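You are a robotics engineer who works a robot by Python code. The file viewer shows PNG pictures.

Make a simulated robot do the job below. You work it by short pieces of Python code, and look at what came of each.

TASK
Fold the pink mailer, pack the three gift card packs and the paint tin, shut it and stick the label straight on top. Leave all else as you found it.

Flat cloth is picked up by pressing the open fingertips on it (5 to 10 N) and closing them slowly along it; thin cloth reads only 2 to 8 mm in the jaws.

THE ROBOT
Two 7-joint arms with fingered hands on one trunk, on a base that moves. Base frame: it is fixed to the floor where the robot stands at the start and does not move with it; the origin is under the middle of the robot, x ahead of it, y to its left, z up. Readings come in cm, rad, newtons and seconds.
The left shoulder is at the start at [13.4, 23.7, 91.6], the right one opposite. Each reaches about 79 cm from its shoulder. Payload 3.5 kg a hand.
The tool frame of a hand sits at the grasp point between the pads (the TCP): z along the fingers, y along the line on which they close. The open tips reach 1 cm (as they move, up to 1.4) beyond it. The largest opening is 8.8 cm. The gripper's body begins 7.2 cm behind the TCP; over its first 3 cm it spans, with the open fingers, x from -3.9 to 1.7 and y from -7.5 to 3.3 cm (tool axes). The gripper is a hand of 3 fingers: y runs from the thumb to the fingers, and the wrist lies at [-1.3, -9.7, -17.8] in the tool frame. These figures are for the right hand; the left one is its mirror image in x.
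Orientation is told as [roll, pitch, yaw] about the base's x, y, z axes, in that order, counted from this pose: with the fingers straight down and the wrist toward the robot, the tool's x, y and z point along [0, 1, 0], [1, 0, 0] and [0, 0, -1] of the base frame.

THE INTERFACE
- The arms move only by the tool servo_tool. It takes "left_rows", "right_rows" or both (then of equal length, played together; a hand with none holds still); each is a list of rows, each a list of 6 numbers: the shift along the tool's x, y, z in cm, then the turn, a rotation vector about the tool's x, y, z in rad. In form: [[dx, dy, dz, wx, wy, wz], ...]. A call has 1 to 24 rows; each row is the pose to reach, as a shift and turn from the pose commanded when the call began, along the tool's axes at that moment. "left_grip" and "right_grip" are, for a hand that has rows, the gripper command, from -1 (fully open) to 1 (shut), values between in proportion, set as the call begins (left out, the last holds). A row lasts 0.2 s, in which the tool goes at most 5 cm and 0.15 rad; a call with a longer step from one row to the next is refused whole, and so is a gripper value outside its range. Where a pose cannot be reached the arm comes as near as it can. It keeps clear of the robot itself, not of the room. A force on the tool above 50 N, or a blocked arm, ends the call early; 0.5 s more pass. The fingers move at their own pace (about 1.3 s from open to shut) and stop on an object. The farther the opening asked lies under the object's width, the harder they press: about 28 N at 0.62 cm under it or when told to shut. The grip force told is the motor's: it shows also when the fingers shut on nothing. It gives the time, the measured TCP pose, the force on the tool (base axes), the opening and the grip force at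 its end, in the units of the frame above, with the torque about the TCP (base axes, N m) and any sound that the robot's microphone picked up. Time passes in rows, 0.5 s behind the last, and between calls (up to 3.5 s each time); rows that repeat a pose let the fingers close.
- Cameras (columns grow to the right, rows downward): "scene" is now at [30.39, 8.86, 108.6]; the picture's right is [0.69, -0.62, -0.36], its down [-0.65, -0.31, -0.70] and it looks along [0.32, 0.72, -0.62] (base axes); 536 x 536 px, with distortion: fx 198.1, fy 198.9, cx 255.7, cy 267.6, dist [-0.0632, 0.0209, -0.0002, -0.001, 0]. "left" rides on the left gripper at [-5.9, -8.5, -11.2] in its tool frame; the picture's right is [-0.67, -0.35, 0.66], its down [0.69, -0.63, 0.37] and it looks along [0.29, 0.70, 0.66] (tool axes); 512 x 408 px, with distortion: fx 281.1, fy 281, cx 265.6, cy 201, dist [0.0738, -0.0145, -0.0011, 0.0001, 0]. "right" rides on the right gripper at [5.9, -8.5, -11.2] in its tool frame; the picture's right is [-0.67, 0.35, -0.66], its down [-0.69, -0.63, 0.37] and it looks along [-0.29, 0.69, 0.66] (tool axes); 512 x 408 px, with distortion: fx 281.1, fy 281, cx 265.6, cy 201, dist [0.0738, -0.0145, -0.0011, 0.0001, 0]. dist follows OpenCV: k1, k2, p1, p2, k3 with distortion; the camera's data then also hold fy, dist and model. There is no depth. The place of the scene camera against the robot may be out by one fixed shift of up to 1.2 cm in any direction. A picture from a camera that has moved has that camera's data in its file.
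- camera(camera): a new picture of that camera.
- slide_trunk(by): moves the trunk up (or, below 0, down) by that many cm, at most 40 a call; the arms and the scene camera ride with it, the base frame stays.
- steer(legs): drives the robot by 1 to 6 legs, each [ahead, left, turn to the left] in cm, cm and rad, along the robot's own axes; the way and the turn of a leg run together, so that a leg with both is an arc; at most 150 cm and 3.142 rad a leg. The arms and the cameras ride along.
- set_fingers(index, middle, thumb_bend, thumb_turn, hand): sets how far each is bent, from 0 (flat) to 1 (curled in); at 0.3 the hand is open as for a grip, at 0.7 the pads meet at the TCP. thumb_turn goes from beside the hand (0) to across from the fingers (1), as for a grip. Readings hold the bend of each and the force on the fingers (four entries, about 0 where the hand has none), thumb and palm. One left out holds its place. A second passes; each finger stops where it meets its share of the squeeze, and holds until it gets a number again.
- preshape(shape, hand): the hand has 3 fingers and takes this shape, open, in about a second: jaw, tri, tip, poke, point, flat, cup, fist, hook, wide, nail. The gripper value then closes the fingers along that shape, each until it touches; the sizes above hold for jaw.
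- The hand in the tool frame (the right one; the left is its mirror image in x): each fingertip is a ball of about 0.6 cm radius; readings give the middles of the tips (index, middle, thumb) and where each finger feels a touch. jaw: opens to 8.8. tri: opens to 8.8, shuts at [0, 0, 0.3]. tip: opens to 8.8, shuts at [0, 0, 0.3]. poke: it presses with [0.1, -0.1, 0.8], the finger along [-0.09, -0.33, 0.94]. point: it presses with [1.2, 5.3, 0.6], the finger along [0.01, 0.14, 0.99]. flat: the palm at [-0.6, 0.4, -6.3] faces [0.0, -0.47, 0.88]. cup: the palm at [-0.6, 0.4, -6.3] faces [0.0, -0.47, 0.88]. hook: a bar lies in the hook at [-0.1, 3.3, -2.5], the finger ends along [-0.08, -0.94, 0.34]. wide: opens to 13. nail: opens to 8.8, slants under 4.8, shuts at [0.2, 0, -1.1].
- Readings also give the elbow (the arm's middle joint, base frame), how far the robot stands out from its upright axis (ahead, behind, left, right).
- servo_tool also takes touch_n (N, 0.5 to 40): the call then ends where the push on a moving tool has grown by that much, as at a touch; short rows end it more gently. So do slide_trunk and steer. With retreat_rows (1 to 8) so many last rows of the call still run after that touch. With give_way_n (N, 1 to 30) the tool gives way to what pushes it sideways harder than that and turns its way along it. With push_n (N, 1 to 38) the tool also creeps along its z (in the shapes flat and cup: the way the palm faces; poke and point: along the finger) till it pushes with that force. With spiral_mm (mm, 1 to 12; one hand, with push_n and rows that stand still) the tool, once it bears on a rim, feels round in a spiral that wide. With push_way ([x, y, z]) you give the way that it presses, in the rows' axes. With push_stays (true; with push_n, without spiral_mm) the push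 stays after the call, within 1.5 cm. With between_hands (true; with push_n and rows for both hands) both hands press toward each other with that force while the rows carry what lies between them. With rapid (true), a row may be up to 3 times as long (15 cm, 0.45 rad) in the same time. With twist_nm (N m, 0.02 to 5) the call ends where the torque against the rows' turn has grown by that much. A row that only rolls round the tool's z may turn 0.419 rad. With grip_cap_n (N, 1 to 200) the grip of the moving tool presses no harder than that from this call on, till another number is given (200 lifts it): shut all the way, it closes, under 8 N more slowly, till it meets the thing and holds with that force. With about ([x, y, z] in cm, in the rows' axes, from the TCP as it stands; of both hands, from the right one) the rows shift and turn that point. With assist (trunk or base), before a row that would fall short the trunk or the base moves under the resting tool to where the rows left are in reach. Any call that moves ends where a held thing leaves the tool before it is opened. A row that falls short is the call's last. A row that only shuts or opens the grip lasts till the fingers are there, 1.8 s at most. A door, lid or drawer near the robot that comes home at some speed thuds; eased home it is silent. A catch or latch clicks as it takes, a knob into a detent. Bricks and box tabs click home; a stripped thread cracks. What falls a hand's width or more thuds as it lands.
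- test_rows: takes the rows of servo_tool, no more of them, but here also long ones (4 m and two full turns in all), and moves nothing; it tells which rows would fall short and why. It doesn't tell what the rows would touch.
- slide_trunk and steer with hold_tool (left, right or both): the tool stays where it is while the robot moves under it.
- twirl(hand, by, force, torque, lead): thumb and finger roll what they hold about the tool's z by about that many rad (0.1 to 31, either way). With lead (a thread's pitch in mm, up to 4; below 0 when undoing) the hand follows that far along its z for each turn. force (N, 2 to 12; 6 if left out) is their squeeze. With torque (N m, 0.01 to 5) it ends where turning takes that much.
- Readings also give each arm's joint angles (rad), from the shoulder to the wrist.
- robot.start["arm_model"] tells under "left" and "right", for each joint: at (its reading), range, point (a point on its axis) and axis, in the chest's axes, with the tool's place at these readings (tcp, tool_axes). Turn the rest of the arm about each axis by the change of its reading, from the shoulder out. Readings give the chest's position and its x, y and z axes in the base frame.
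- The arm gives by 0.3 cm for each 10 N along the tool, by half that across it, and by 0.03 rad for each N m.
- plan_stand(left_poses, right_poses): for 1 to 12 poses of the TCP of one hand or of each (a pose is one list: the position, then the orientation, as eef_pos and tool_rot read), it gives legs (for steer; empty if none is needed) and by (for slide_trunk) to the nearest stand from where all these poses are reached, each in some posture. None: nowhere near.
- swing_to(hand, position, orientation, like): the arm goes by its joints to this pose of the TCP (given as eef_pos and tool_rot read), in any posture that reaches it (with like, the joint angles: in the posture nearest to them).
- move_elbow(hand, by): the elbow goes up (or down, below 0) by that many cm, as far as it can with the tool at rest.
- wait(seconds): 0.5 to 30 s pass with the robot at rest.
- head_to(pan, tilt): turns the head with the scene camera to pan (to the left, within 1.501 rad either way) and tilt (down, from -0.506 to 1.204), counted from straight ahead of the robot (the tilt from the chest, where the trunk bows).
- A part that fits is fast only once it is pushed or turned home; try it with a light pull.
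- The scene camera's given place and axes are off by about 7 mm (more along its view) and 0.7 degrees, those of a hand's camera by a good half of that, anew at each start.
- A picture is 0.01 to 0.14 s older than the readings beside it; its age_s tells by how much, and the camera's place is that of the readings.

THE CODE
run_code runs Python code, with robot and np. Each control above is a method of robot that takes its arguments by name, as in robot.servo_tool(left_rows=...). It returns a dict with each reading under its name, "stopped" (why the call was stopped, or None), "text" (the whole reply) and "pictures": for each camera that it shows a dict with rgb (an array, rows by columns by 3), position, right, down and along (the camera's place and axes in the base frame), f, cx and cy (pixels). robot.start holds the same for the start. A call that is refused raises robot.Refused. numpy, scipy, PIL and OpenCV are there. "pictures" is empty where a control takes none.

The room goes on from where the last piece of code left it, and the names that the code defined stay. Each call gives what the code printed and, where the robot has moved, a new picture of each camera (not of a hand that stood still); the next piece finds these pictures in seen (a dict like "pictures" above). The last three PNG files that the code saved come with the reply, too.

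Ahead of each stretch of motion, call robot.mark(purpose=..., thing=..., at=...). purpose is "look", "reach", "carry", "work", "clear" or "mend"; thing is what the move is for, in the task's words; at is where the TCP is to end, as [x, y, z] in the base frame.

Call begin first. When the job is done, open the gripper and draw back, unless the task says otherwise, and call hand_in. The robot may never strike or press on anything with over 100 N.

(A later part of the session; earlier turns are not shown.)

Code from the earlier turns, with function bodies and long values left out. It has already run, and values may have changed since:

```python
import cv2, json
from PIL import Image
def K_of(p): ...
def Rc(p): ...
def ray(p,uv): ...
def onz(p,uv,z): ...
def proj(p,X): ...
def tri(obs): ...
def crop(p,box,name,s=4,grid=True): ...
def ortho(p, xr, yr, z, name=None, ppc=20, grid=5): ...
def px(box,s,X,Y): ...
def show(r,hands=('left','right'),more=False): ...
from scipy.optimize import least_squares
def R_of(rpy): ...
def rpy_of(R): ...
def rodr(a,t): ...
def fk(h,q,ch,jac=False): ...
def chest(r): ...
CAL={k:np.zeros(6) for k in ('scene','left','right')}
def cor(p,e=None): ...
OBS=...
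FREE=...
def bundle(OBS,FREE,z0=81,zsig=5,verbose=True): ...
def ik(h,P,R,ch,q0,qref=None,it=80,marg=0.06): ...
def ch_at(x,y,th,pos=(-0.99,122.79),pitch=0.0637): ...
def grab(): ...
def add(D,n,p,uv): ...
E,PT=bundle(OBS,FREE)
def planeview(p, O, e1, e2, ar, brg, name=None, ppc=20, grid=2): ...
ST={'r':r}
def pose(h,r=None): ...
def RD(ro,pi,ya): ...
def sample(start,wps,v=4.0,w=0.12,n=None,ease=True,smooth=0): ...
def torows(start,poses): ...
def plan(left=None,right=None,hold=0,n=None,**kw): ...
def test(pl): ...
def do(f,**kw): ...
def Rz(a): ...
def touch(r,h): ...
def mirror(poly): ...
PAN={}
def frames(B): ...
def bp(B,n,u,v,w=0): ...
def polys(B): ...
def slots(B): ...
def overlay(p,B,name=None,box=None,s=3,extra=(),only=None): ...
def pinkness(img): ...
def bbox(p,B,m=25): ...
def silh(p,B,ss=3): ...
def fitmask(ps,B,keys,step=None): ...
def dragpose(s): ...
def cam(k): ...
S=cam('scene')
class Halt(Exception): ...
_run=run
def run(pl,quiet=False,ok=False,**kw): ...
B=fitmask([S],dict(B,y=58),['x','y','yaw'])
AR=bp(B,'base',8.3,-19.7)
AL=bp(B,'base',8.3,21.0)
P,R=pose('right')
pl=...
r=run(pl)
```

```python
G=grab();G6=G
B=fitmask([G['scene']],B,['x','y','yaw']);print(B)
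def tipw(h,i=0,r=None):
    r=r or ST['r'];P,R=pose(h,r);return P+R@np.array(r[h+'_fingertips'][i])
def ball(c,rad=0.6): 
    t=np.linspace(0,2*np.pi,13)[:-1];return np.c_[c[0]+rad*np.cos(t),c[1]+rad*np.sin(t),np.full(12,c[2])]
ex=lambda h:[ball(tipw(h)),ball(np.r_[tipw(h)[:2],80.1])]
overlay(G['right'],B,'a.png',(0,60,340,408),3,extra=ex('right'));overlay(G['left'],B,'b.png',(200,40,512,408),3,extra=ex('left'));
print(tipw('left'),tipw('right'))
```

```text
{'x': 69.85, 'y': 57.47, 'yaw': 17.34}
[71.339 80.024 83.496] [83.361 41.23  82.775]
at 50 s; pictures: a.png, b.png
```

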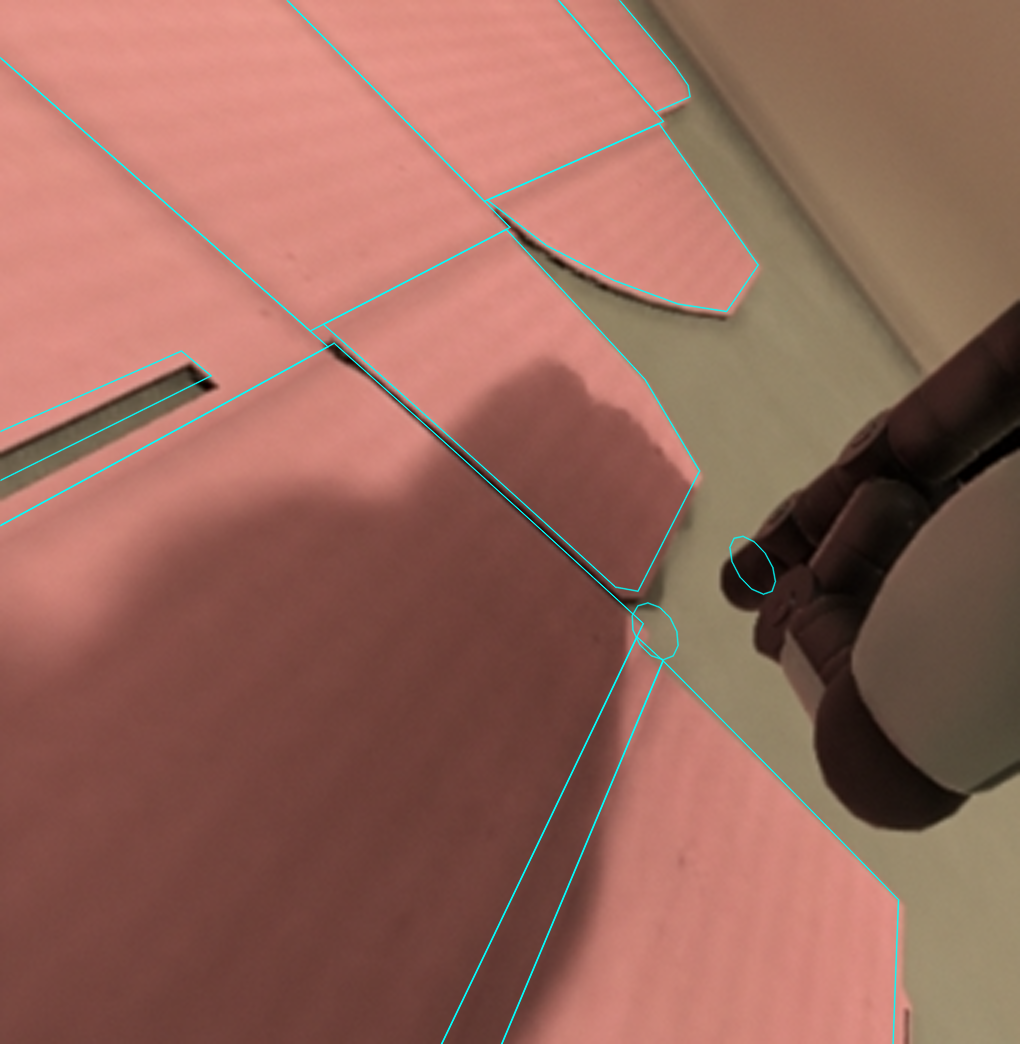

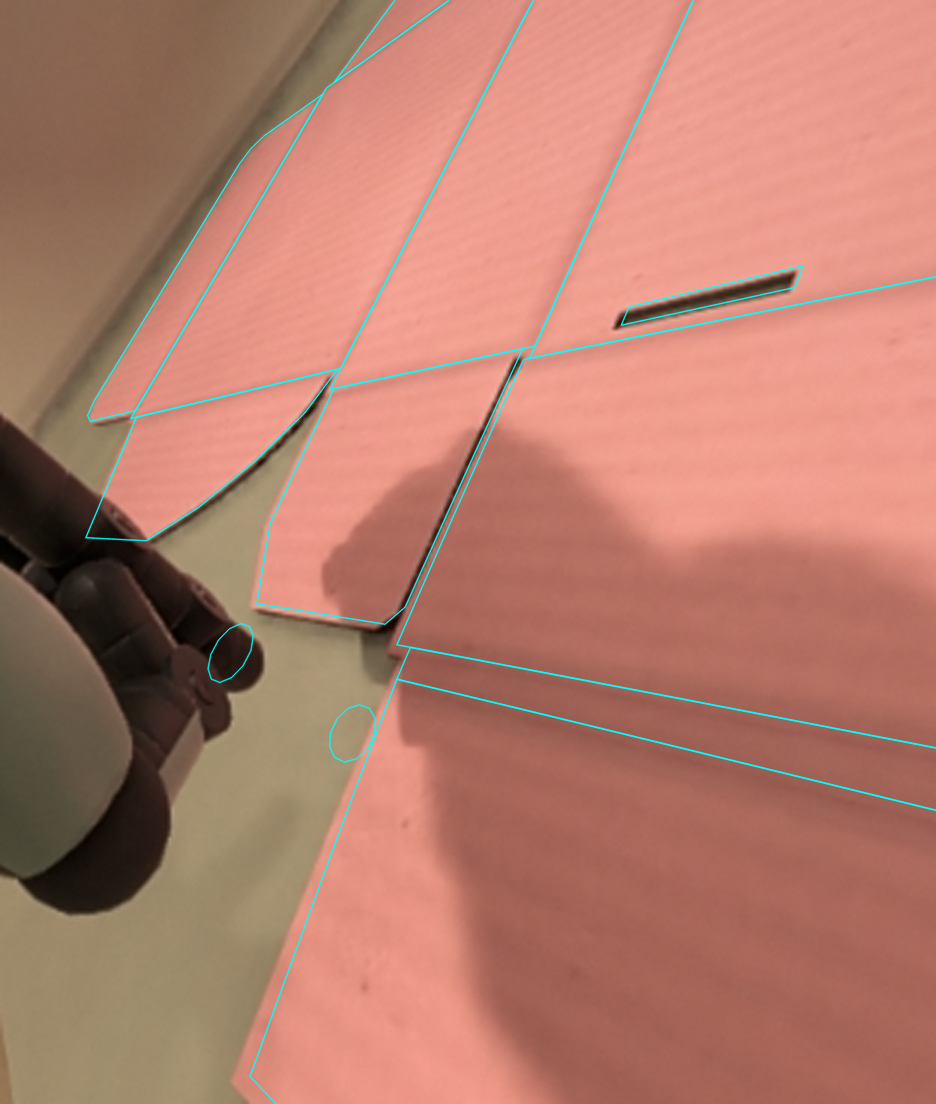

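```python
NEAR=[(G6['right'],px((0,60),3,*a),b) for a,b in [((759,266),(26.9,-17.05)),((728,316),(21.4,-17.05)),((701,480),(13.15,-18.75)),((902,902),(7.0,-26.9)),((217,385),(5.6,-11.43)),((192,365),(5.6,-10.95))]]
NEAR+=[(G6['left'],px((200,40),3,*a),b) for a,b in [((148,542),(21.4,17.05)),((253,608),(13.15,18.75)),((231,1083),(7.0,26.9)),((614,329),(5.6,11.43)),((791,291),(2.5,11.43)),((800,269),(2.5,10.95)),((389,655),(7.78,19.15))]]
TIPS=[(G6['right'],px((0,60),3,745,582),tipw('right')),(G6['left'],px((200,40),3,238,666),tipw('left'))]
far=[(p,uv,PT[n]) for n,ob in list(OBS.items())+list(FREE.items()) for p,uv in ob if p['cam']!='scene']
def res(x):
    E={'left':x[:6],'right':x[6:12]};b=dict(x=x[12],y=x[13],yaw=x[14]);o=[]
    for p,uv,m in NEAR: o.append((proj(cor(p,E[p['cam']]),bp(b,'base',*m))[0]-uv)/1.2)
    for p,uv,X in TIPS: o.append((proj(cor(p,E[p['cam']]),X)[0]-uv)/2.0)
    for p,uv,X in far: o.append((proj(cor(p,E[p['cam']]),X)[0]-uv)/1.2)
    o+=[x[:3]/.4,x[6:9]/.4,x[3:6]/.008,x[9:12]/.008,(x[12:]-[B['x'],B['y'],B['yaw']])/[.2,.2,.3]]
    return np.concatenate(o)
s=least_squares(res,np.r_[CAL['left'],CAL['right'],B['x'],B['y'],B['yaw']]);print(s.x,np.round(res(s.x)[:30],1))
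CAL['left']=s.x[:6];CAL['right']=s.x[6:12];B=dict(x=s.x[12],y=s.x[13],yaw=s.x[14])
def at_tip(h,X,R,i=0,tip=None):
    t=np.array(ST['r'][h+'_fingertips'][i] if tip is None else tip);return (np.array(X,float)-R@t,R)
AR=bp(B,'base',8.55,-19.75);AL=bp(B,'base',8.3,21.0)
RR,RL=RD(0,-19,20),RD(0,-19,-20)
robot.mark(purpose='reach',thing='pink mailer',at=[float(x) for x in AR])
for h,A,R in (('right',AR,RR),('left',AL,RL)):
    r=run({h:[at_tip(h,np.r_[A[:2],z],R) for z in (81.8,81.1,80.85,80.65,80.45,80.25,80.05)]},touch_n=2.5);print(tipw(h),A);touch(r,h)
```

```text
[ 0.072 -0.227 -0.528 -0.002  0.004 -0.001  0.137 -0.083 -0.258 -0.003  0.    -0.003 70.038 57.47  17.172] [ 0.4  0.8  0.3 -0.   0.2 -1.  -0.9  0.8  0.6  0.3 -0.6 -1.  -1.6 -0.1 -0.6 -0.3  2.1  0.5  0.6  0.  -0.3  0.4 -0.5  0.5  0.1 -1.4  1.  -1.5 -2.  -0.3]
t 52.0 stopped stopped in row 6 (right hand): the force on the tool changed by as much as was asked; the commanded pose now lies on the row's line, as far along as the tool got
right pos [84.24, 40.85, 80.73] rot [-0.002, -0.332, 0.346] F [0.2, -0.1, 0.7] open 0.01 gf 0.1 ff [0.5, 0.1, 0.0, 0.1, 0.1, 0.0]
   q [0.763, 0.686, -0.332, 1.175, 1.19, -0.77, -0.042] elbow [41.84, 30.93, 95.14] tips [[0.2, -0.07, 0.19], [-0.79, -0.37, -3.92], [0.59, -0.32, -3.44]] T [0.01, 0.03, 0.0]
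  | right joints allow a turn about the tool's z of: [2.269, -0.873] | stopped in row 6 (right hand): the force on the tool changed by as much as was asked; the commanded pose now lies on the row's line, as far along as the tool got
   miss right [ 0.253 -0.054  0.416] 0.2
[84.168 41.036 80.527] [84.038 41.125 80.27 ]
   touch [[0.23, -0.29, 0.75], None, None] bend [0.71, 0.93, 1.0, 1.0]
t 54.5 stopped stopped in row 7 (left hand): the force on the tool changed by as much as was asked; the commanded pose now lies on the row's line, as far along as the tool got
left pos [71.97, 80.19, 80.88] rot [0.002, -0.331, -0.346] F [0.2, -0.6, 1.4] open 0.03 gf 0.0 ff [1.4, 0.0, 0.1, 0.0, 0.1, 0.0]
   q [0.723, 0.695, -0.805, 1.841, 0.49, -1.094, 1.155] elbow [40.63, 109.59, 93.85] tips [[-0.21, 0.14, 0.27], [0.79, -0.33, -4.01], [-0.54, -0.33, -3.4]] T [-0.02, -0.01, 0.01]
  | left joints allow a turn about the tool's z of: [0.698, -1.571] | stopped in row 7 (left hand): the force on the tool changed by as much as was asked; the commanded pose now lies on the row's line, as far along as the tool got
   miss left [0.051 0.08  0.627] 0.2
[72.106 79.918 80.67 ] [71.768 79.985 80.27 ]
   touch [[-0.38, 0.22, 0.87], None, None] bend [0.71, 0.93, 1.0, 1.0]
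at 54 s; pictures: scene, right, left
```

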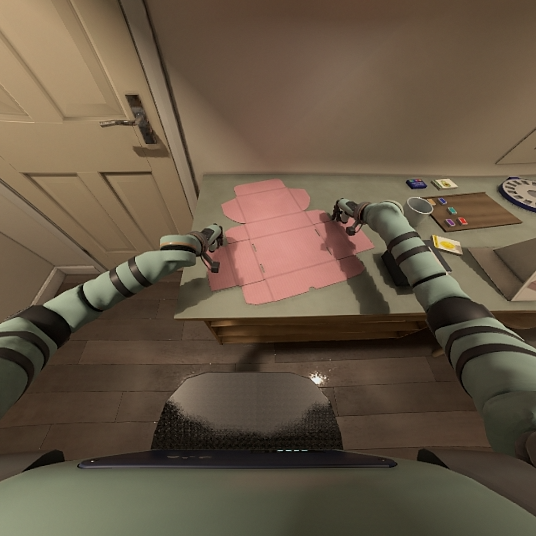

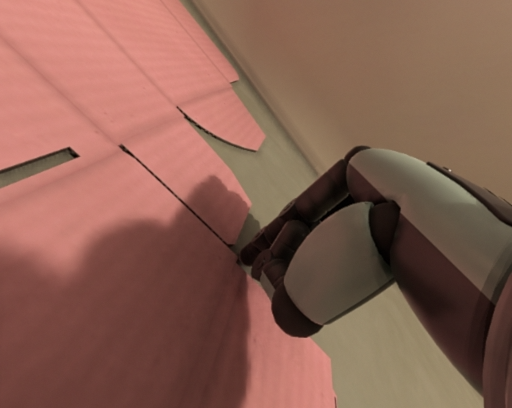

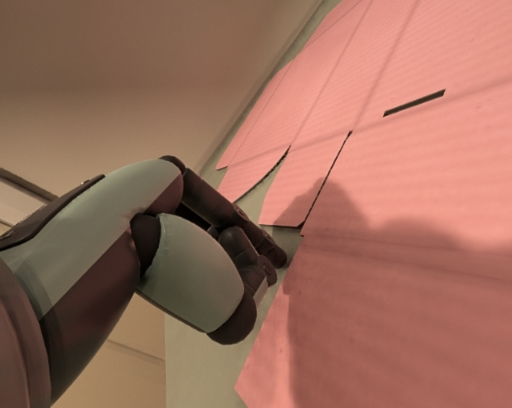

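```python
TIP={'right':np.array([0.17,-0.08,0.25]),'left':np.array([-0.17,-0.08,0.25])}
def Bs(s):
    a=1.35*s-0.35*s*s;b=0.55*s+0.45*s*s
    return dict(x=B0_['x']+(52.4-B0_['x'])*a,y=B0_['y']+(77.2-B0_['y'])*b,yaw=B0_['yaw']+(1.2-B0_['yaw'])*a)
B0_=dict(B);zt={h:pose(h)[0][2] for h in TIP}
def dp(h,s):
    X=bp(Bs(s),'base',*((8.1,-19.25) if h=='right' else (7.75,21)));R=RR if h=='right' else RL
    P,_=at_tip(h,X,R,tip=TIP[h]);P[2]=zt[h];return P,R
robot.mark(purpose='work',thing='pink mailer',at=[float(x) for x in dp('right',1)[0]])
pl={h:[pose(h)]*2+[dp(h,s) for s in np.linspace(0,0.56,17)] for h in TIP}
test({h:[dp(h,s) for s in np.linspace(0,1,12)] for h in TIP})
r=run(pl,push_n=4)
S=cam('scene');B=fitmask([S],Bs(0.56),['x','y','yaw']);print(B,Bs(0.56))
```

```text
12 rows: every row is in reach
left fingertips at the last pose, as now bent (base frame): [[59.9, 98.1, 80.4], [58.6, 99.7, 84.3], [58.3, 98.4, 83.8]]
right fingertips at the last pose, as now bent (base frame): [[60.6, 58.1, 80.5], [59.6, 56.7, 84.3], [59.4, 58.0, 83.9]]
t 58.8 stopped None
right pos [68.96, 48.0, 80.64] rot [-0.002, -0.334, 0.347] F [2.2, -0.4, 5.5] open 0.01 gf 0.1 ff [5.1, 0.0, 0.0, 0.0, 0.0, 0.0]
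   q [0.318, 0.66, -0.26, 1.936, 0.777, -1.019, 0.496] elbow [29.66, 29.07, 89.15] tips [[0.21, 0.0, 0.23], [-0.79, -0.37, -3.92], [0.59, -0.32, -3.44]] T [0.01, -0.03, 0.02]
left pos [63.97, 88.4, 80.8] rot [-0.004, -0.336, -0.352] F [-0.2, -0.6, 2.9] open 0.03 gf 0.1 ff [3.7, 0.0, 0.0, 0.0, 0.0, 0.1]
   q [0.435, 0.981, -0.696, 2.15, 0.449, -0.995, 1.173] elbow [32.61, 117.21, 95.75] tips [[-0.33, -0.66, -0.11], [0.79, -0.33, -4.01], [-0.54, -0.33, -3.4]] T [0.01, -0.01, 0.01]
  | left joints allow a turn about the tool's z of: [0.873, -1.571] | right joints allow a turn about the tool's z of: [1.222, -4.712]
   miss right [-0.071 -0.023 -0.12 ] 0.2
   miss left [ 0.088  0.133 -0.08 ] 0.4
{'x': 57.32, 'y': 66.01, 'yaw': 7.69} {'x': np.float64(58.63958934671867), 'y': np.float64(66.33129427501603), 'yaw': np.float64(6.850126989308073)}
at 59 s; pictures: scene, right, left
```

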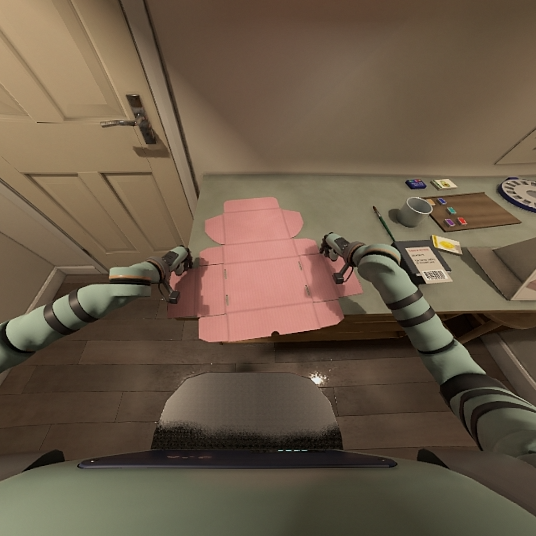

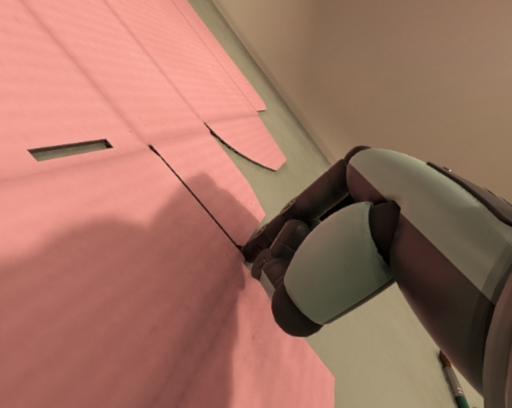

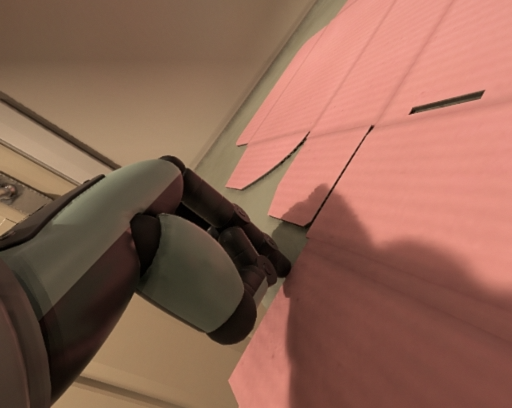

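```python
G=grab();im=G['scene']['rgb']
print(im[280,270],im[335,380],im[250,420],im[380,100],im[220,250])
def pinkness(img):
    f=img.astype('f4');a=(f[...,0]-f[...,1])/(f.sum(-1)+40)*3
    bg=f[...,2]/(f[...,1]+1)
    return a*np.clip((bg-0.72)/0.08,0,1)
B=fitmask([G['scene']],Bs(0.56),['x','y','yaw']);print(B)
overlay(G['scene'],B,'a.png',bbox(G['scene'],B),5);overlay(G['right'],B,'b.png',None,2);overlay(G['left'],B,'c.png',None,2);
```

```text
[214 146 136] [47 29 11] [169 136 111] [70 56 41] [209 141 131]
{'x': 57.92, 'y': 66.06, 'yaw': 7.75}
at 59 s; pictures: a.png, b.png, c.png
```

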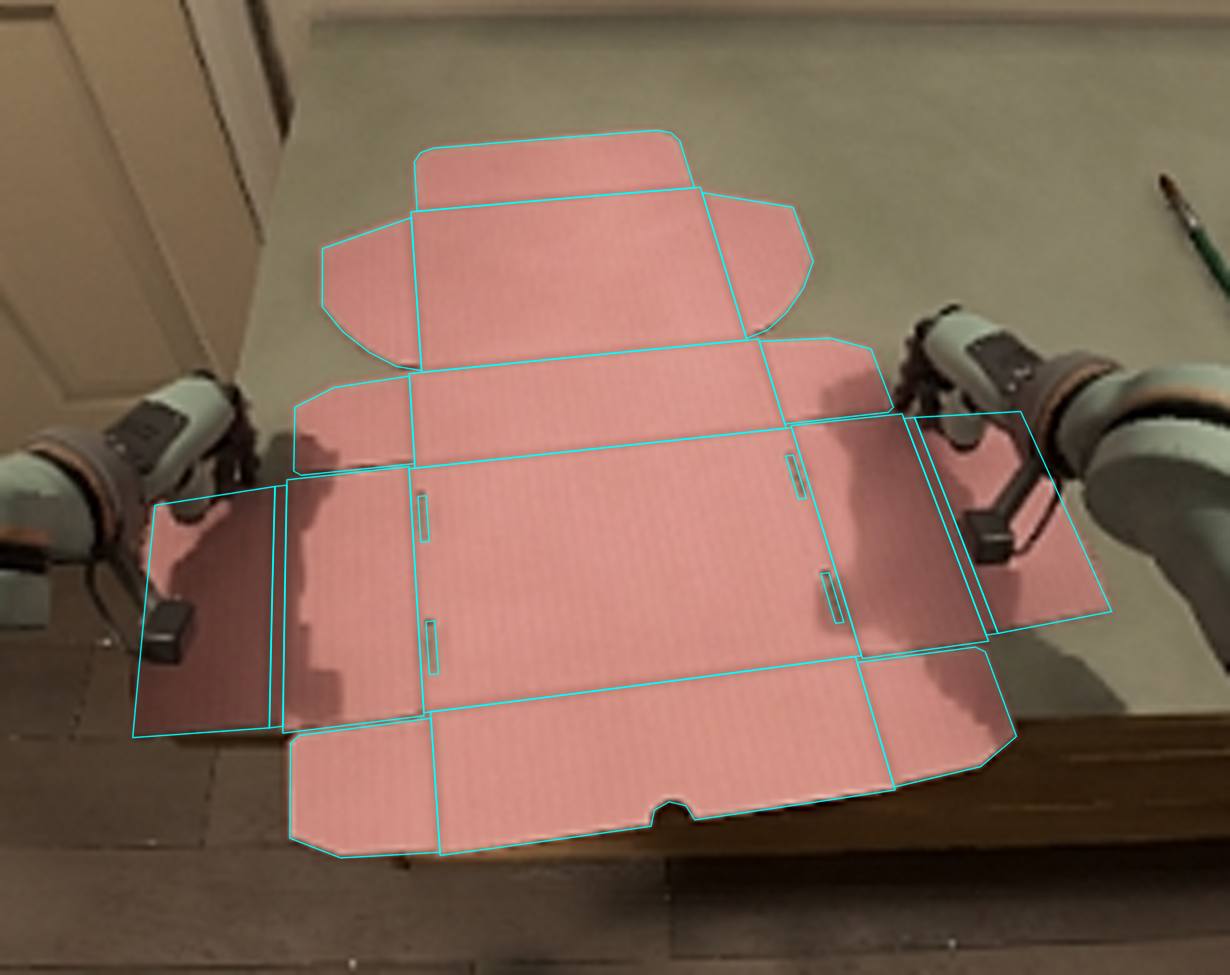

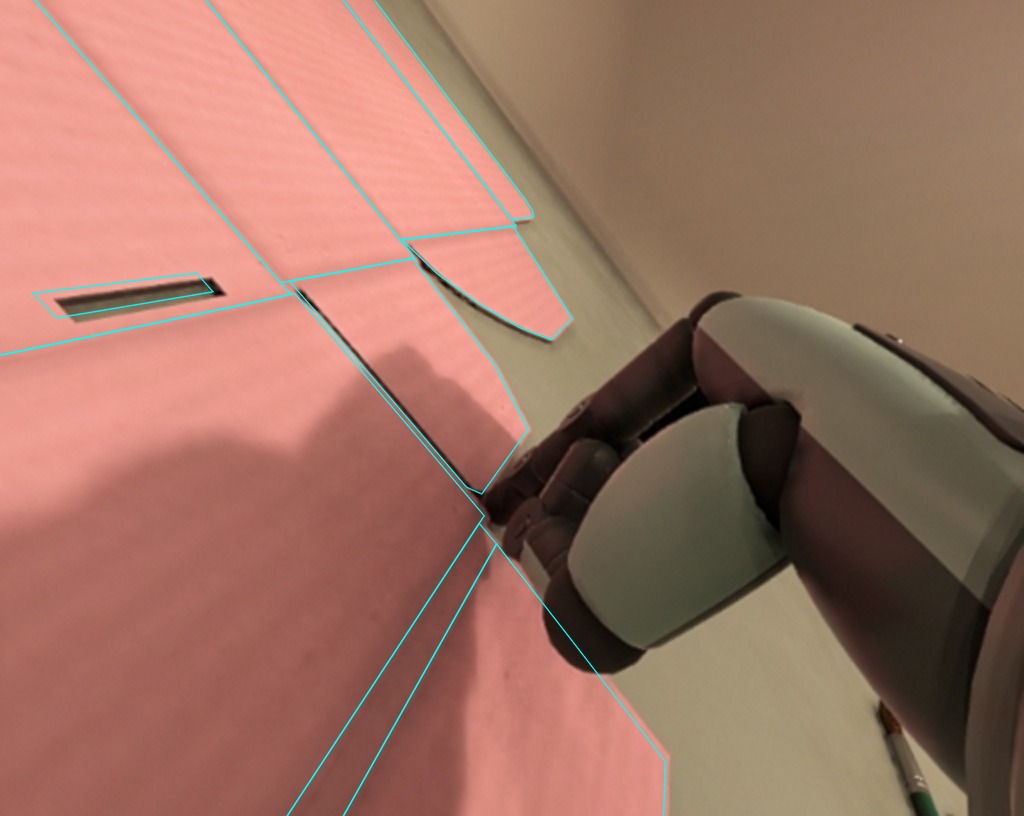

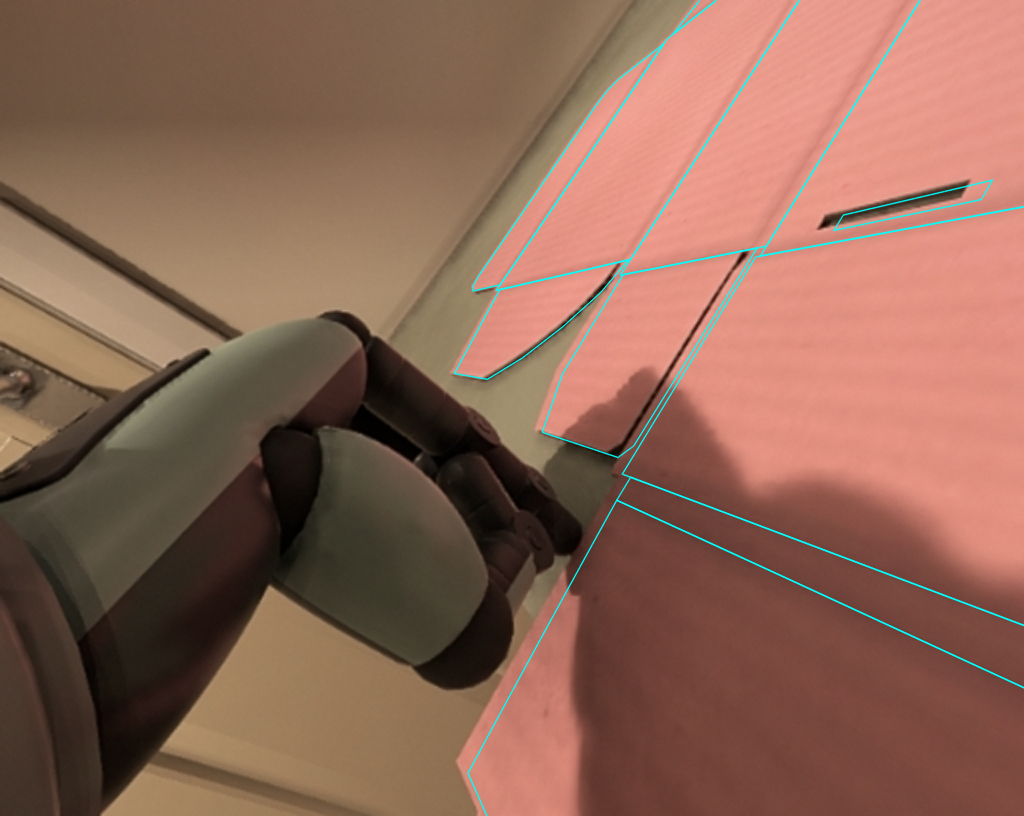

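```python
zt={h:pose(h)[0][2] for h in TIP}
pl={h:[dp(h,s) for s in np.linspace(0.58,1,16)] for h in TIP}
r=run(pl)
G=grab();S=cam('scene');B=fitmask([S],Bs(1),['x','y','yaw']);print(B,Bs(1))
overlay(S,B,'a.png',bbox(S,B),4);
```

```text
t 63.2 stopped None
right pos [60.78, 58.03, 80.68] rot [-0.001, -0.326, 0.355] F [1.0, 0.4, 1.9] open 0.01 gf 0.1 ff [2.0, 0.0, 0.0, 0.0, 0.0, 0.0]
   q [0.183, 0.415, -0.41, 2.21, 0.482, -1.279, 0.686] elbow [25.33, 35.42, 84.64] tips [[0.07, 0.22, 0.33], [-0.79, -0.37, -3.92], [0.59, -0.32, -3.44]] T [0.03, -0.02, 0.0]
left pos [59.57, 98.4, 80.86] rot [-0.004, -0.332, -0.355] F [-0.3, -0.3, -0.7] open 0.03 gf 0.1 ff [0.0, 0.0, 0.0, 0.0, 0.1, 0.1]
   q [0.127, 1.3, -0.51, 2.208, 0.368, -0.628, 1.159] elbow [25.39, 122.97, 103.24] tips [[-0.18, 0.15, 0.31], [0.79, -0.33, -4.01], [-0.54, -0.33, -3.4]] T [0.0, -0.02, -0.02]
  | left joints allow a turn about the tool's z of: [0.524, -2.094] | right joints allow a turn about the tool's z of: [0.698, -5.934]
   miss right [-0.174  0.068  0.04 ] 0.5
   miss left [-0.191 -0.119  0.06 ] 0.5
{'x': 51.98, 'y': 77.4, 'yaw': 1.39} {'x': np.float64(52.4), 'y': np.float64(77.2), 'yaw': np.float64(1.1999999999999993)}
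at 63 s; pictures: scene, right, left, a.png
```

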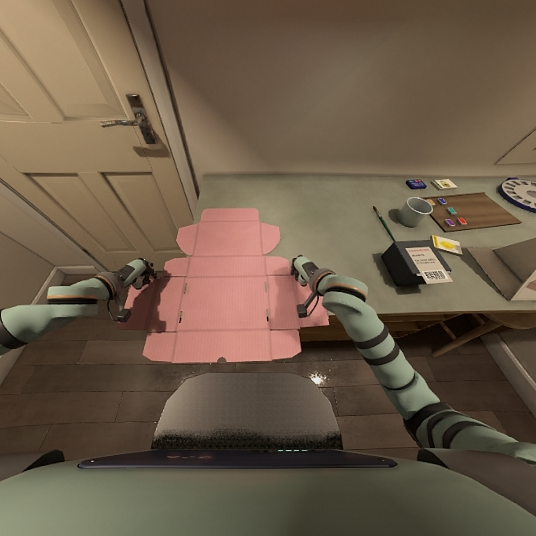

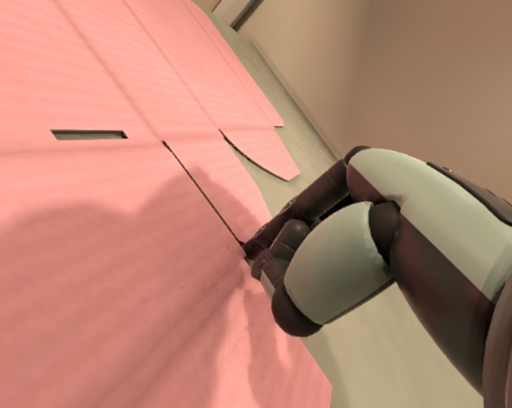

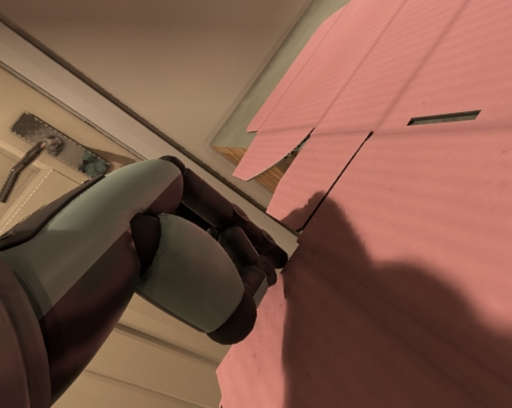

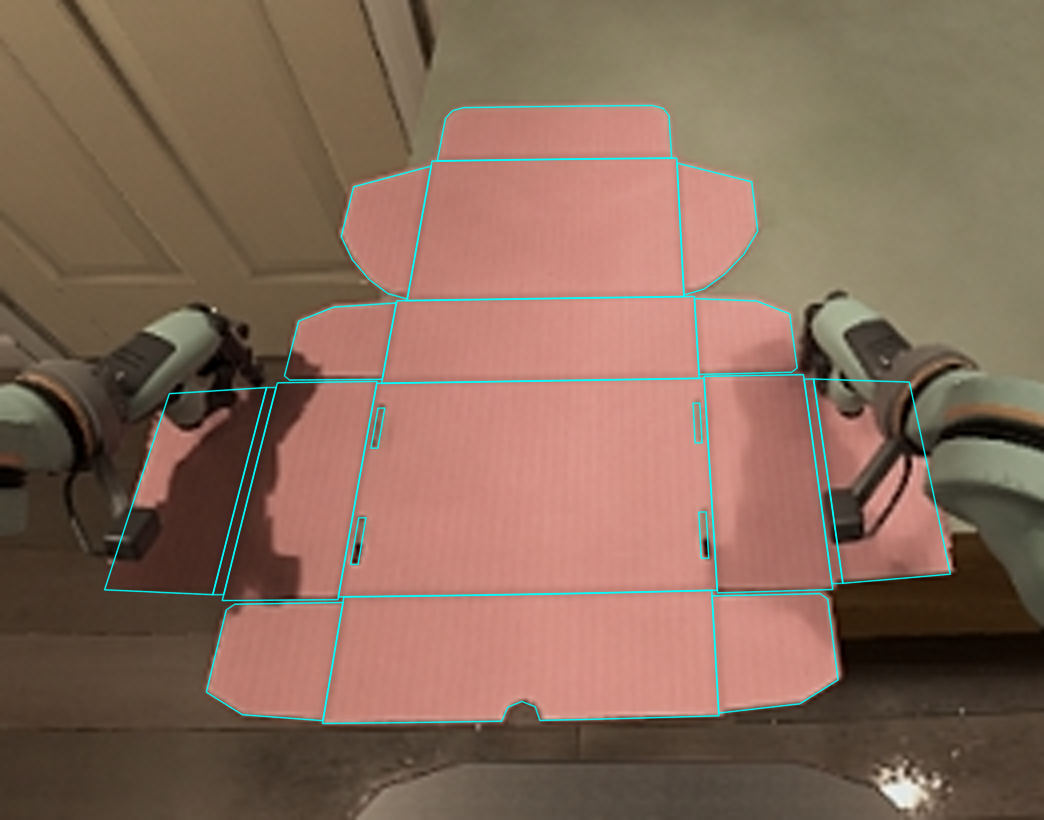

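```python
B=dict(x=52.2,y=77.35,yaw=1.4)
ZT=80.1
def bw(B,u,v,z=0): return bp(B,'base',u,v,z)
def tob(B,X):
    R,t=frames(B)['base'];return (np.array(X)-t)@R
SH={'poke':[((0.5,2.3,-5.6),(0.35,1.6,-2.6),0.8,'idx1'),((0.35,1.6,-2.6),(0.17,-0.08,0.25),0.6,'idx2'),((-1.2,2.3,-5.8),(-1,1.4,-2.4),0.8,'mid'),((-1,1.4,-2.4),(-0.8,-0.4,-3.9),0.7,'mid'),((0,-3.2,-7.5),(0.5,-3,-3.6),1.35,'thumb'),((0.5,-3,-3.6),(0.6,-0.3,-3.4),0.8,'thumb')],
 'point':[((0.7,2.7,-5.9),(1.0,4.6,-3.2),0.8,'idx1'),((1.0,4.6,-3.2),(1.2,5.2,0.05),0.6,'idx2'),((-1.2,2.3,-5.8),(-1,1.4,-2.4),0.8,'mid'),((-1,1.4,-2.4),(-0.8,-0.4,-3.9),0.7,'mid'),((0,-3.2,-7.5),(0.5,-3,-3.6),1.35,'thumb'),((0.5,-3,-3.6),(0.6,-0.3,-3.4),0.8,'thumb')]}
def jawshape(o):
    a=o/2+0.6
    return [((0.5,2.5,-5.7),(0.5,2.0+a*0.65,-2.8),0.8,'idx1'),((0.5,2.0+a*0.65,-2.8),(0.5,a,0.25),0.6,'idx2'),((-1.2,2.5,-5.7),(-1,2.0+a*0.65,-2.8),0.8,'mid1'),((-1,2.0+a*0.65,-2.8),(-0.9,a,0.3),0.6,'mid2'),((0,-3.2,-7.5),(0,-2.2-0.45*a,-3.5),1.3,'thumb1'),((0,-2.2-0.45*a,-3.5),(0,-a,0.15),0.7,'thumb2')]
COM=[((-1.3,-4.3,-10.6),(-1.3,-6.4,-13.4),3.2,'flange'),((-1.3,-7.5,-14.9),(-1.3,-9.7,-17.8),4.3,'wrist'),((-0.6,-2.5,-9),(-0.3,1.6,-6.3),1.8,'palm'),((6.2,-9.2,-11.9),(6.2,-9.2,-11.9),2.1,'cam'),((1.5,-5.5,-11.5),(6.2,-9.2,-11.9),0.7,'strut')]
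def caps(h,ps,shape):
    P,R=ps;m=np.array([1 if h=='right' else -1,1,1])
    L=COM+(SH[shape] if isinstance(shape,str) else jawshape(shape))
    return [(P+R@(np.array(a)*m),P+R@(np.array(b)*m),rr,n) for a,b,rr,n in L]
from matplotlib.path import Path as MPath
```

```text
Traceback (most recent call last):
  File "code38", line 17, in <module>
    from matplotlib.path import Path as MPath
ModuleNotFoundError: No module named 'matplotlib'
at 63 s; pictures: none, as the robot has not moved
```

```python
PP={}
for n in PAN:
    pg=np.array(PAN[n][3],'f4');lo,hi=pg.min(0),pg.max(0)
    g=[(u,v) for u in np.arange(lo[0],hi[0],0.6) for v in np.arange(lo[1],hi[1],0.6) if cv2.pointPolygonTest(pg,(float(u),float(v)),False)>=0]
    for a,b in zip(pg,np.roll(pg,-1,0)):
        g+=[tuple(a+(b-a)*s) for s in np.linspace(0,1,int(np.linalg.norm(b-a)/0.3)+2)]
    PP[n]=np.c_[np.array(g),np.full(len(g),-0.08)]
def segd(X,a,b):
    d=b-a;t=np.clip((X-a)@d/max(d@d,1e-9),0,1);return np.linalg.norm(X-a-t[:,None]*d,axis=1).min()
def tabled(X):
    Q=Rz(1.1);c=(X-np.array([47.6,90.2,ZT]))@Q
    return np.linalg.norm(np.c_[np.minimum(c[:,0],0),np.maximum(c[:,1],0),np.maximum(c[:,2],0)],axis=1)
def clear(h,ps,shape,B,lim=1.0,other=None):
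    T=frames(B);out=[]
    C=caps(h,ps,shape)
    W={n:PP[n]@T[n][0].T+T[n][1] for n in PAN}
    for a,b,rr,cn in C:
        for n,X in W.items():
            d=segd(X,a,b)-rr
            if d<lim: out.append((cn,n,round(float(d),1)))
        d=tabled(a+np.linspace(0,1,8)[:,None]*(b-a)).min()-rr
        if d<lim: out.append((cn,'TABLE',round(float(d),1)))
        if other is not None:
            for a2,b2,r2,n2 in other:
                d=segd(a2+np.linspace(0,1,8)[:,None]*(b2-a2),a,b)-rr-r2
                if d<lim+1: out.append((cn,'other '+n2,round(float(d),1)))
    return out
def draw(B,C,name):
    ims=[]
    for (e1,e2) in (((0,-1,0),(1,0,0)),((1,0,0),(0,0,1)),((0,-1,0),(0,0,1))):
        im=np.full((480,480,3),255,np.uint8);O=bw(B,4,0,6);s=7
        f=lambda X:np.int32(np.c_[240+(np.atleast_2d(X)-O)@np.array(e1)*s,240-(np.atleast_2d(X)-O)@np.array(e2)*s])
        cv2.polylines(im,[f(np.array([[48.6,30,ZT],[47.6,90.2,ZT],[110,91.3,ZT]]))],False,(0,120,0),1)
        for a,b,rr,n in C: cv2.line(im,tuple(map(int,f(a)[0])),tuple(map(int,f(b)[0])),(150,170,200) if n!='cam' else (60,60,60),max(1,int(2*rr*s)))
        for pg in polys(B).values(): cv2.polylines(im,[f(pg)],True,(220,60,90),1,cv2.LINE_AA)
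        ims.append(im)
    Image.fromarray(np.hstack(ims)).save(name)
PTIP={'right':np.array([1.2,5.2,0.05]),'left':np.array([-1.2,5.2,0.05])}
def RB(ro,pi,ya): return Rz(B['yaw'])@RD(ro,pi,ya)
def lidtip(th,rho,v,off=0.75):
    t=np.radians(th);return bw(B,7.62+rho*np.cos(t)+off*np.sin(t),v,rho*np.sin(t)-off*np.cos(t))
HOLD=at_tip('right',bw(B,0.3,-2,0.5),RB(0,-19,38),tip=TIP['right'])
seq=[(-3,22,-60,-55),(-3,14.2,-62,-55),(6,14,-64,-55),(15,10.5,-67,-55),(30,8.5,-72,-53),(50,8.5,-80,-50),(70,8.5,-86,-48),(90,8.5,-92,-46),(105,8.5,-96,-45),(120,8.5,-98,-45)]
ch=chest(ST['r']);q=np.array(ST['r']['left_joint angles'])
for th,v,ya,pi in seq:
    ps=at_tip('left',lidtip(th,14.5,v),RB(0,pi,ya),tip=PTIP['left']);b=dict(B,back=max(th,0))
    q,ep,er,pts=ik('left',*ps,ch,q)
    print(th,q.round(2),round(ep,1),'elb',pts[3].round(0),round(np.linalg.norm(pts[5]-pts[1]),1),clear('left',ps,'point',b,other=caps('right',HOLD,'poke')),clear('right',HOLD,'poke',b))
    if th==15: draw(b,caps('left',ps,'point')+caps('right',HOLD,'poke'),'a.png')
draw(b,caps('left',ps,'point')+caps('right',HOLD,'poke'),'b.png')
```

```text
-3 [ 0.79  0.72 -0.82  0.35 -0.58  1.7   0.43] 1.5 elb [ 42. 110.  95.] 58.8 [] [('idx2', 'base', 0.0), ('idx2', 'TABLE', 0.1)]
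-3 [ 0.78  0.64 -0.81  0.48 -0.55  1.53  0.48] 0.0 elb [ 42. 108.  94.] 58.4 [('idx1', 'dustL', -0.6), ('idx2', 'dustL', -0.5), ('idx2', 'TABLE', 0.8)] [('idx2', 'base', 0.0), ('idx2', 'TABLE', 0.1)]
6 [ 0.77  0.71 -0.8   0.62 -0.54  1.46  0.56] 0.0 elb [ 42. 110.  95.] 57.7 [('idx1', 'dustL', 0.0), ('idx2', 'dustL', -0.5), ('idx2', 'TABLE', 0.9)] [('idx2', 'base', 0.0), ('idx2', 'TABLE', 0.1)]
15 [ 0.76  0.75 -0.8   0.82 -0.52  1.31  0.66] 0.0 elb [ 41. 111.  95.] 56.1 [('palm', 'dustL', -0.8), ('idx1', 'dustL', 0.2), ('idx2', 'lid', -0.1), ('idx2', 'dustL', -0.4), ('mid', 'dustL', -0.7)] [('idx2', 'base', 0.0), ('idx2', 'TABLE', 0.1)]
30 [ 0.77  0.85 -0.82  1.03 -0.53  1.22  0.8 ] 0.0 elb [ 41. 113.  97.] 53.9 [('palm', 'dustL', -1.5), ('idx1', 'lid', 0.4), ('idx1', 'dustL', 0.2), ('idx2', 'lid', -0.5), ('idx2', 'dustL', -0.1), ('mid', 'dustL', -0.6)] [('idx2', 'base', 0.0), ('idx2', 'TABLE', 0.1)]
50 [ 0.82  0.98 -0.87  1.2  -0.58  1.25  0.91] 0.0 elb [ 41. 115. 100.] 51.7 [('palm', 'dustL', -1.7), ('idx1', 'lid', 0.1), ('idx1', 'dustL', -0.1), ('idx2', 'lid', -0.5), ('idx2', 'dustL', -0.3), ('mid', 'dustL', -0.1), ('thumb', 'dustL', 0.8)] [('idx2', 'base', 0.0), ('idx2', 'TABLE', 0.1)]
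70 [ 0.81  1.11 -0.87  1.39 -0.59  1.25  0.96] 0.0 elb [ 39. 118. 103.] 48.7 [('palm', 'dustL', -0.7), ('idx1', 'lid', -0.2), ('idx1', 'dustL', -0.8), ('idx2', 'lid', -0.4), ('idx2', 'dustL', -0.4), ('thumb', 'dustL', 0.9), ('thumb', 'dustL', 0.6)] [('idx2', 'base', 0.0), ('idx2', 'TABLE', 0.1)]
90 [ 0.78  1.21 -0.88  1.56 -0.61  1.27  0.98] 0.0 elb [ 38. 120. 105.] 45.8 [('palm', 'dustL', 0.6), ('idx1', 'lid', 0.3), ('idx1', 'dustL', 0.2), ('idx2', 'lid', 0.1), ('idx2', 'dustL', 0.3), ('thumb', 'dustL', 0.6), ('thumb', 'dustL', 0.7)] [('idx2', 'base', 0.0), ('idx2', 'TABLE', 0.1)]
105 [ 0.74  1.26 -0.88  1.67 -0.62  1.28  0.96] 0.0 elb [ 36. 121. 106.] 43.8 [('idx1', 'lid', 0.9), ('idx1', 'dustL', 0.8), ('idx2', 'lid', 0.1), ('idx2', 'dustL', 0.8), ('thumb', 'dustL', 0.4), ('thumb', 'dustL', 0.6)] [('idx2', 'base', 0.0), ('idx2', 'TABLE', 0.1)]
120 [ 0.66  1.3  -0.88  1.76 -0.62  1.26  0.91] 0.0 elb [ 35. 121. 106.] 41.9 [('idx2', 'lid', 0.1), ('thumb', 'dustL', -0.0), ('thumb', 'dustL', 0.1)] [('idx2', 'base', 0.0), ('idx2', 'TABLE', 0.1)]
at 63 s; pictures: a.png, b.png
```

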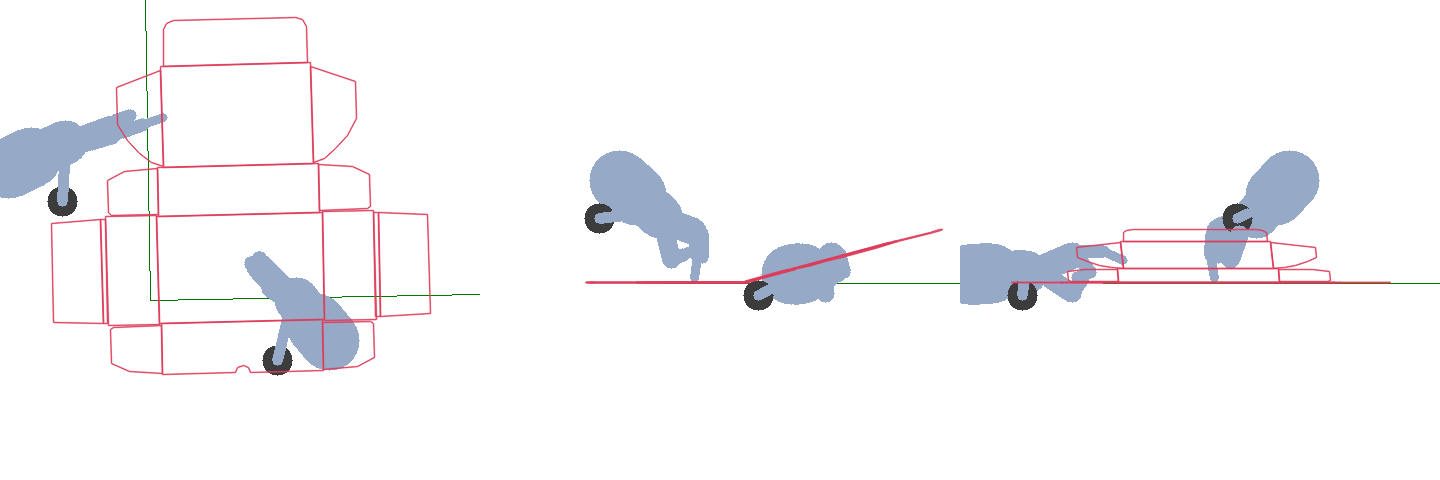

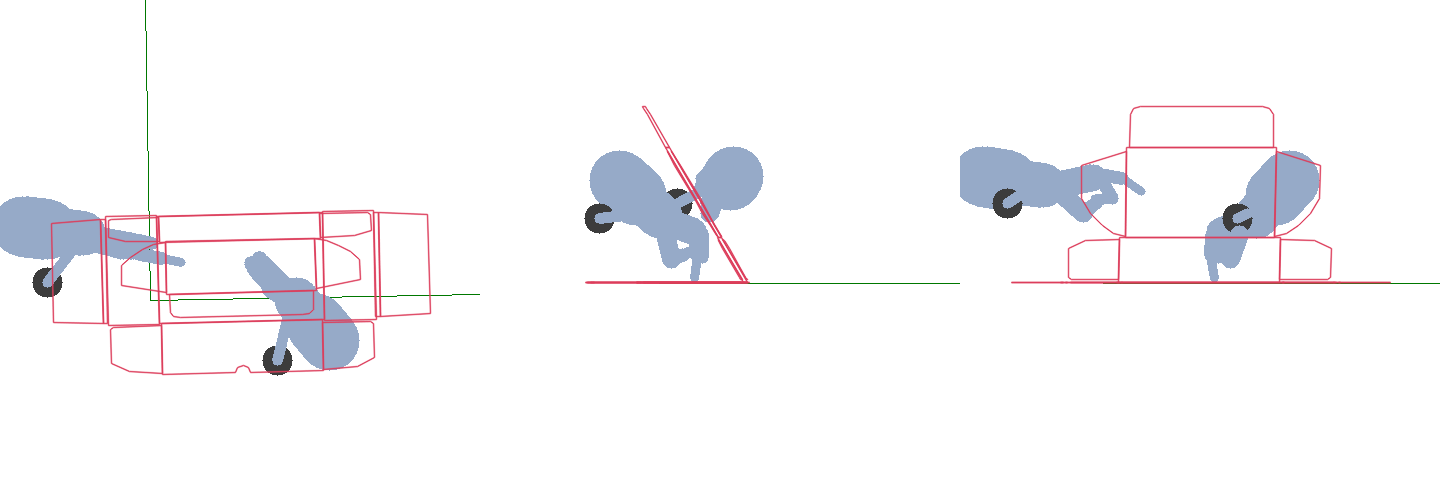

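```python
SH['spat']=[((0.6,2.6,-5.8),(0.85,5.8,-3.9),0.8,'idx1'),((0.85,5.8,-3.9),(1.06,8.1,-2.1),0.6,'idx2'),((-1.1,2.7,-5.7),(-0.95,6.2,-3.9),0.8,'mid1'),((-0.95,6.2,-3.9),(-0.8,8.9,-2.05),0.6,'mid2')]+SH['poke'][4:]
STIP={'right':np.array([1.06,8.1,-2.1]),'left':np.array([-1.06,8.1,-2.1])}
seq=[(-4,20.5,-66,-30),(-4,14.8,-68,-30),(5,14,-68,-30),(14,10.5,-72,-30),(30,8.5,-76,-30),(50,8.5,-82,-30),(70,8.5,-88,-30),(90,8.5,-92,-30),(105,8.5,-96,-30),(120,8.5,-98,-30)]
q=np.array(ST['r']['left_joint angles'])
for th,v,ya,pi in seq:
    ps=at_tip('left',lidtip(th,14.3,v),RB(0,pi,ya),tip=STIP['left']);b=dict(B,back=max(th,0))
    q,ep,er,pts=ik('left',*ps,ch,q)
    print(th,q.round(2),round(ep,1),'elb',pts[3].round(0),round(np.linalg.norm(pts[5]-pts[1]),1),clear('left',ps,'spat',b,other=caps('right',HOLD,'poke')))
    if th==14: draw(b,caps('left',ps,'spat')+caps('right',HOLD,'poke'),'a.png')
PL,RL_=pose('left');PR,RR_=pose('right')
L1=at_tip('left',lidtip(-4,14.3,21.5),RB(0,-30,-66),tip=STIP['left'])
pl=plan(left=[(PL+[1.5,0.5,3],RL_),(L1[0]+[0,0,2.5],RB(0,-27,-55)),L1],right=[(PR+[0.5,0,3],RR_),(HOLD[0]+[1,-3,3],RB(0,-19,34)),(HOLD[0]+[0,0,1],HOLD[1])],smooth=1,v=3.5)
test(pl)
for i in range(len(pl['left'])): print(i,clear('left',pl['left'][i],'poke',B),clear('right',pl['right'][i],'poke',B))
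```

```text
-4 [ 0.98  0.89 -1.5   0.54 -0.26  1.39  0.59] 0.0 elb [ 44. 112. 100.] 58.1 []
-4 [ 1.    0.91 -1.48  0.77 -0.21  1.17  0.67] 0.0 elb [ 44. 113. 101.] 56.6 [('idx1', 'dustL', 0.6), ('idx2', 'dustL', 0.7), ('mid1', 'dustL', 0.6), ('mid2', 'dustL', 0.5)]
5 [ 1.03  0.98 -1.48  0.92 -0.19  1.08  0.73] 0.0 elb [ 44. 114. 103.] 55.2 [('idx1', 'dustL', -0.6), ('idx2', 'dustL', -0.4), ('idx2', 'TABLE', 0.8), ('mid1', 'dustL', -0.6), ('mid2', 'dustL', -0.4), ('mid2', 'TABLE', 1.0)]
14 [ 1.1   0.99 -1.5   1.01 -0.22  1.04  0.79] 0.0 elb [ 45. 114. 104.] 54.2 [('palm', 'dustL', -0.5), ('idx1', 'dustL', -0.7), ('idx2', 'lid', 0.0), ('idx2', 'dustL', -0.3), ('mid1', 'dustL', -0.5), ('mid2', 'lid', 0.2), ('mid2', 'dustL', -0.1)]
30 [ 1.17  1.06 -1.53  1.16 -0.24  1.    0.86] 0.0 elb [ 45. 115. 107.] 52.3 [('palm', 'dustL', -1.7), ('idx1', 'lid', -0.1), ('idx1', 'dustL', -0.8), ('idx2', 'lid', -0.4), ('idx2', 'dustL', -0.5), ('mid1', 'lid', 0.3), ('mid1', 'dustL', -0.2), ('mid2', 'lid', 0.3), ('mid2', 'dustL', 0.2)]
50 [ 1.25  1.17 -1.56  1.3  -0.3   1.06  0.89] 0.0 elb [ 44. 116. 110.] 50.3 [('palm', 'dustL', -1.2), ('idx1', 'lid', -0.1), ('idx1', 'dustL', -0.5), ('idx2', 'lid', -0.2), ('idx2', 'dustL', -0.3), ('mid1', 'lid', 0.8), ('mid1', 'dustL', 0.6), ('mid2', 'lid', 1.0), ('mid2', 'dustL', 0.9)]
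70 [ 1.29  1.26 -1.58  1.45 -0.36  1.11  0.89] 0.0 elb [ 43. 118. 112.] 47.8 [('palm', 'dustL', -0.2), ('idx1', 'lid', 0.1), ('idx1', 'dustL', -0.2), ('idx2', 'lid', 0.1), ('idx2', 'dustL', 0.0)]
90 [ 1.29  1.37 -1.59  1.63 -0.38  1.09  0.88] 0.0 elb [ 40. 119. 114.] 44.5 [('palm', 'dustL', 0.5), ('idx1', 'lid', 0.4), ('idx1', 'dustL', 0.2), ('idx2', 'lid', 0.1), ('idx2', 'dustL', 0.3), ('thumb', 'dustL', 0.8)]
105 [ 1.28  1.41 -1.6   1.72 -0.41  1.1   0.84] 0.0 elb [ 39. 120. 114.] 42.6 [('idx1', 'lid', 0.6), ('idx1', 'dustL', 0.5), ('idx2', 'lid', 0.1), ('idx2', 'dustL', 0.5), ('thumb', 'dustL', 0.5)]
120 [ 1.23  1.45 -1.62  1.82 -0.41  1.06  0.8 ] 0.0 elb [ 38. 121. 114.] 40.7 [('idx1', 'lid', 0.7), ('idx1', 'dustL', 0.6), ('idx2', 'lid', 0.1), ('idx2', 'dustL', 0.6), ('thumb', 'dustL', 0.1)]
9 rows: every row is in reach
left fingertips at the last pose, as now bent (base frame): [[71.8, 105.0, 72.3], [71.7, 107.7, 75.8], [70.6, 106.8, 75.3]]
right fingertips at the last pose, as now bent (base frame): [[53.0, 75.5, 81.6], [52.1, 73.5, 85.4], [51.4, 74.6, 84.9]]
0 [] []
1 [] []
2 [] []
3 [] []
4 [] []
5 [] []
6 [] []
7 [] []
8 [] []
at 63 s; pictures: scene, a.png
```

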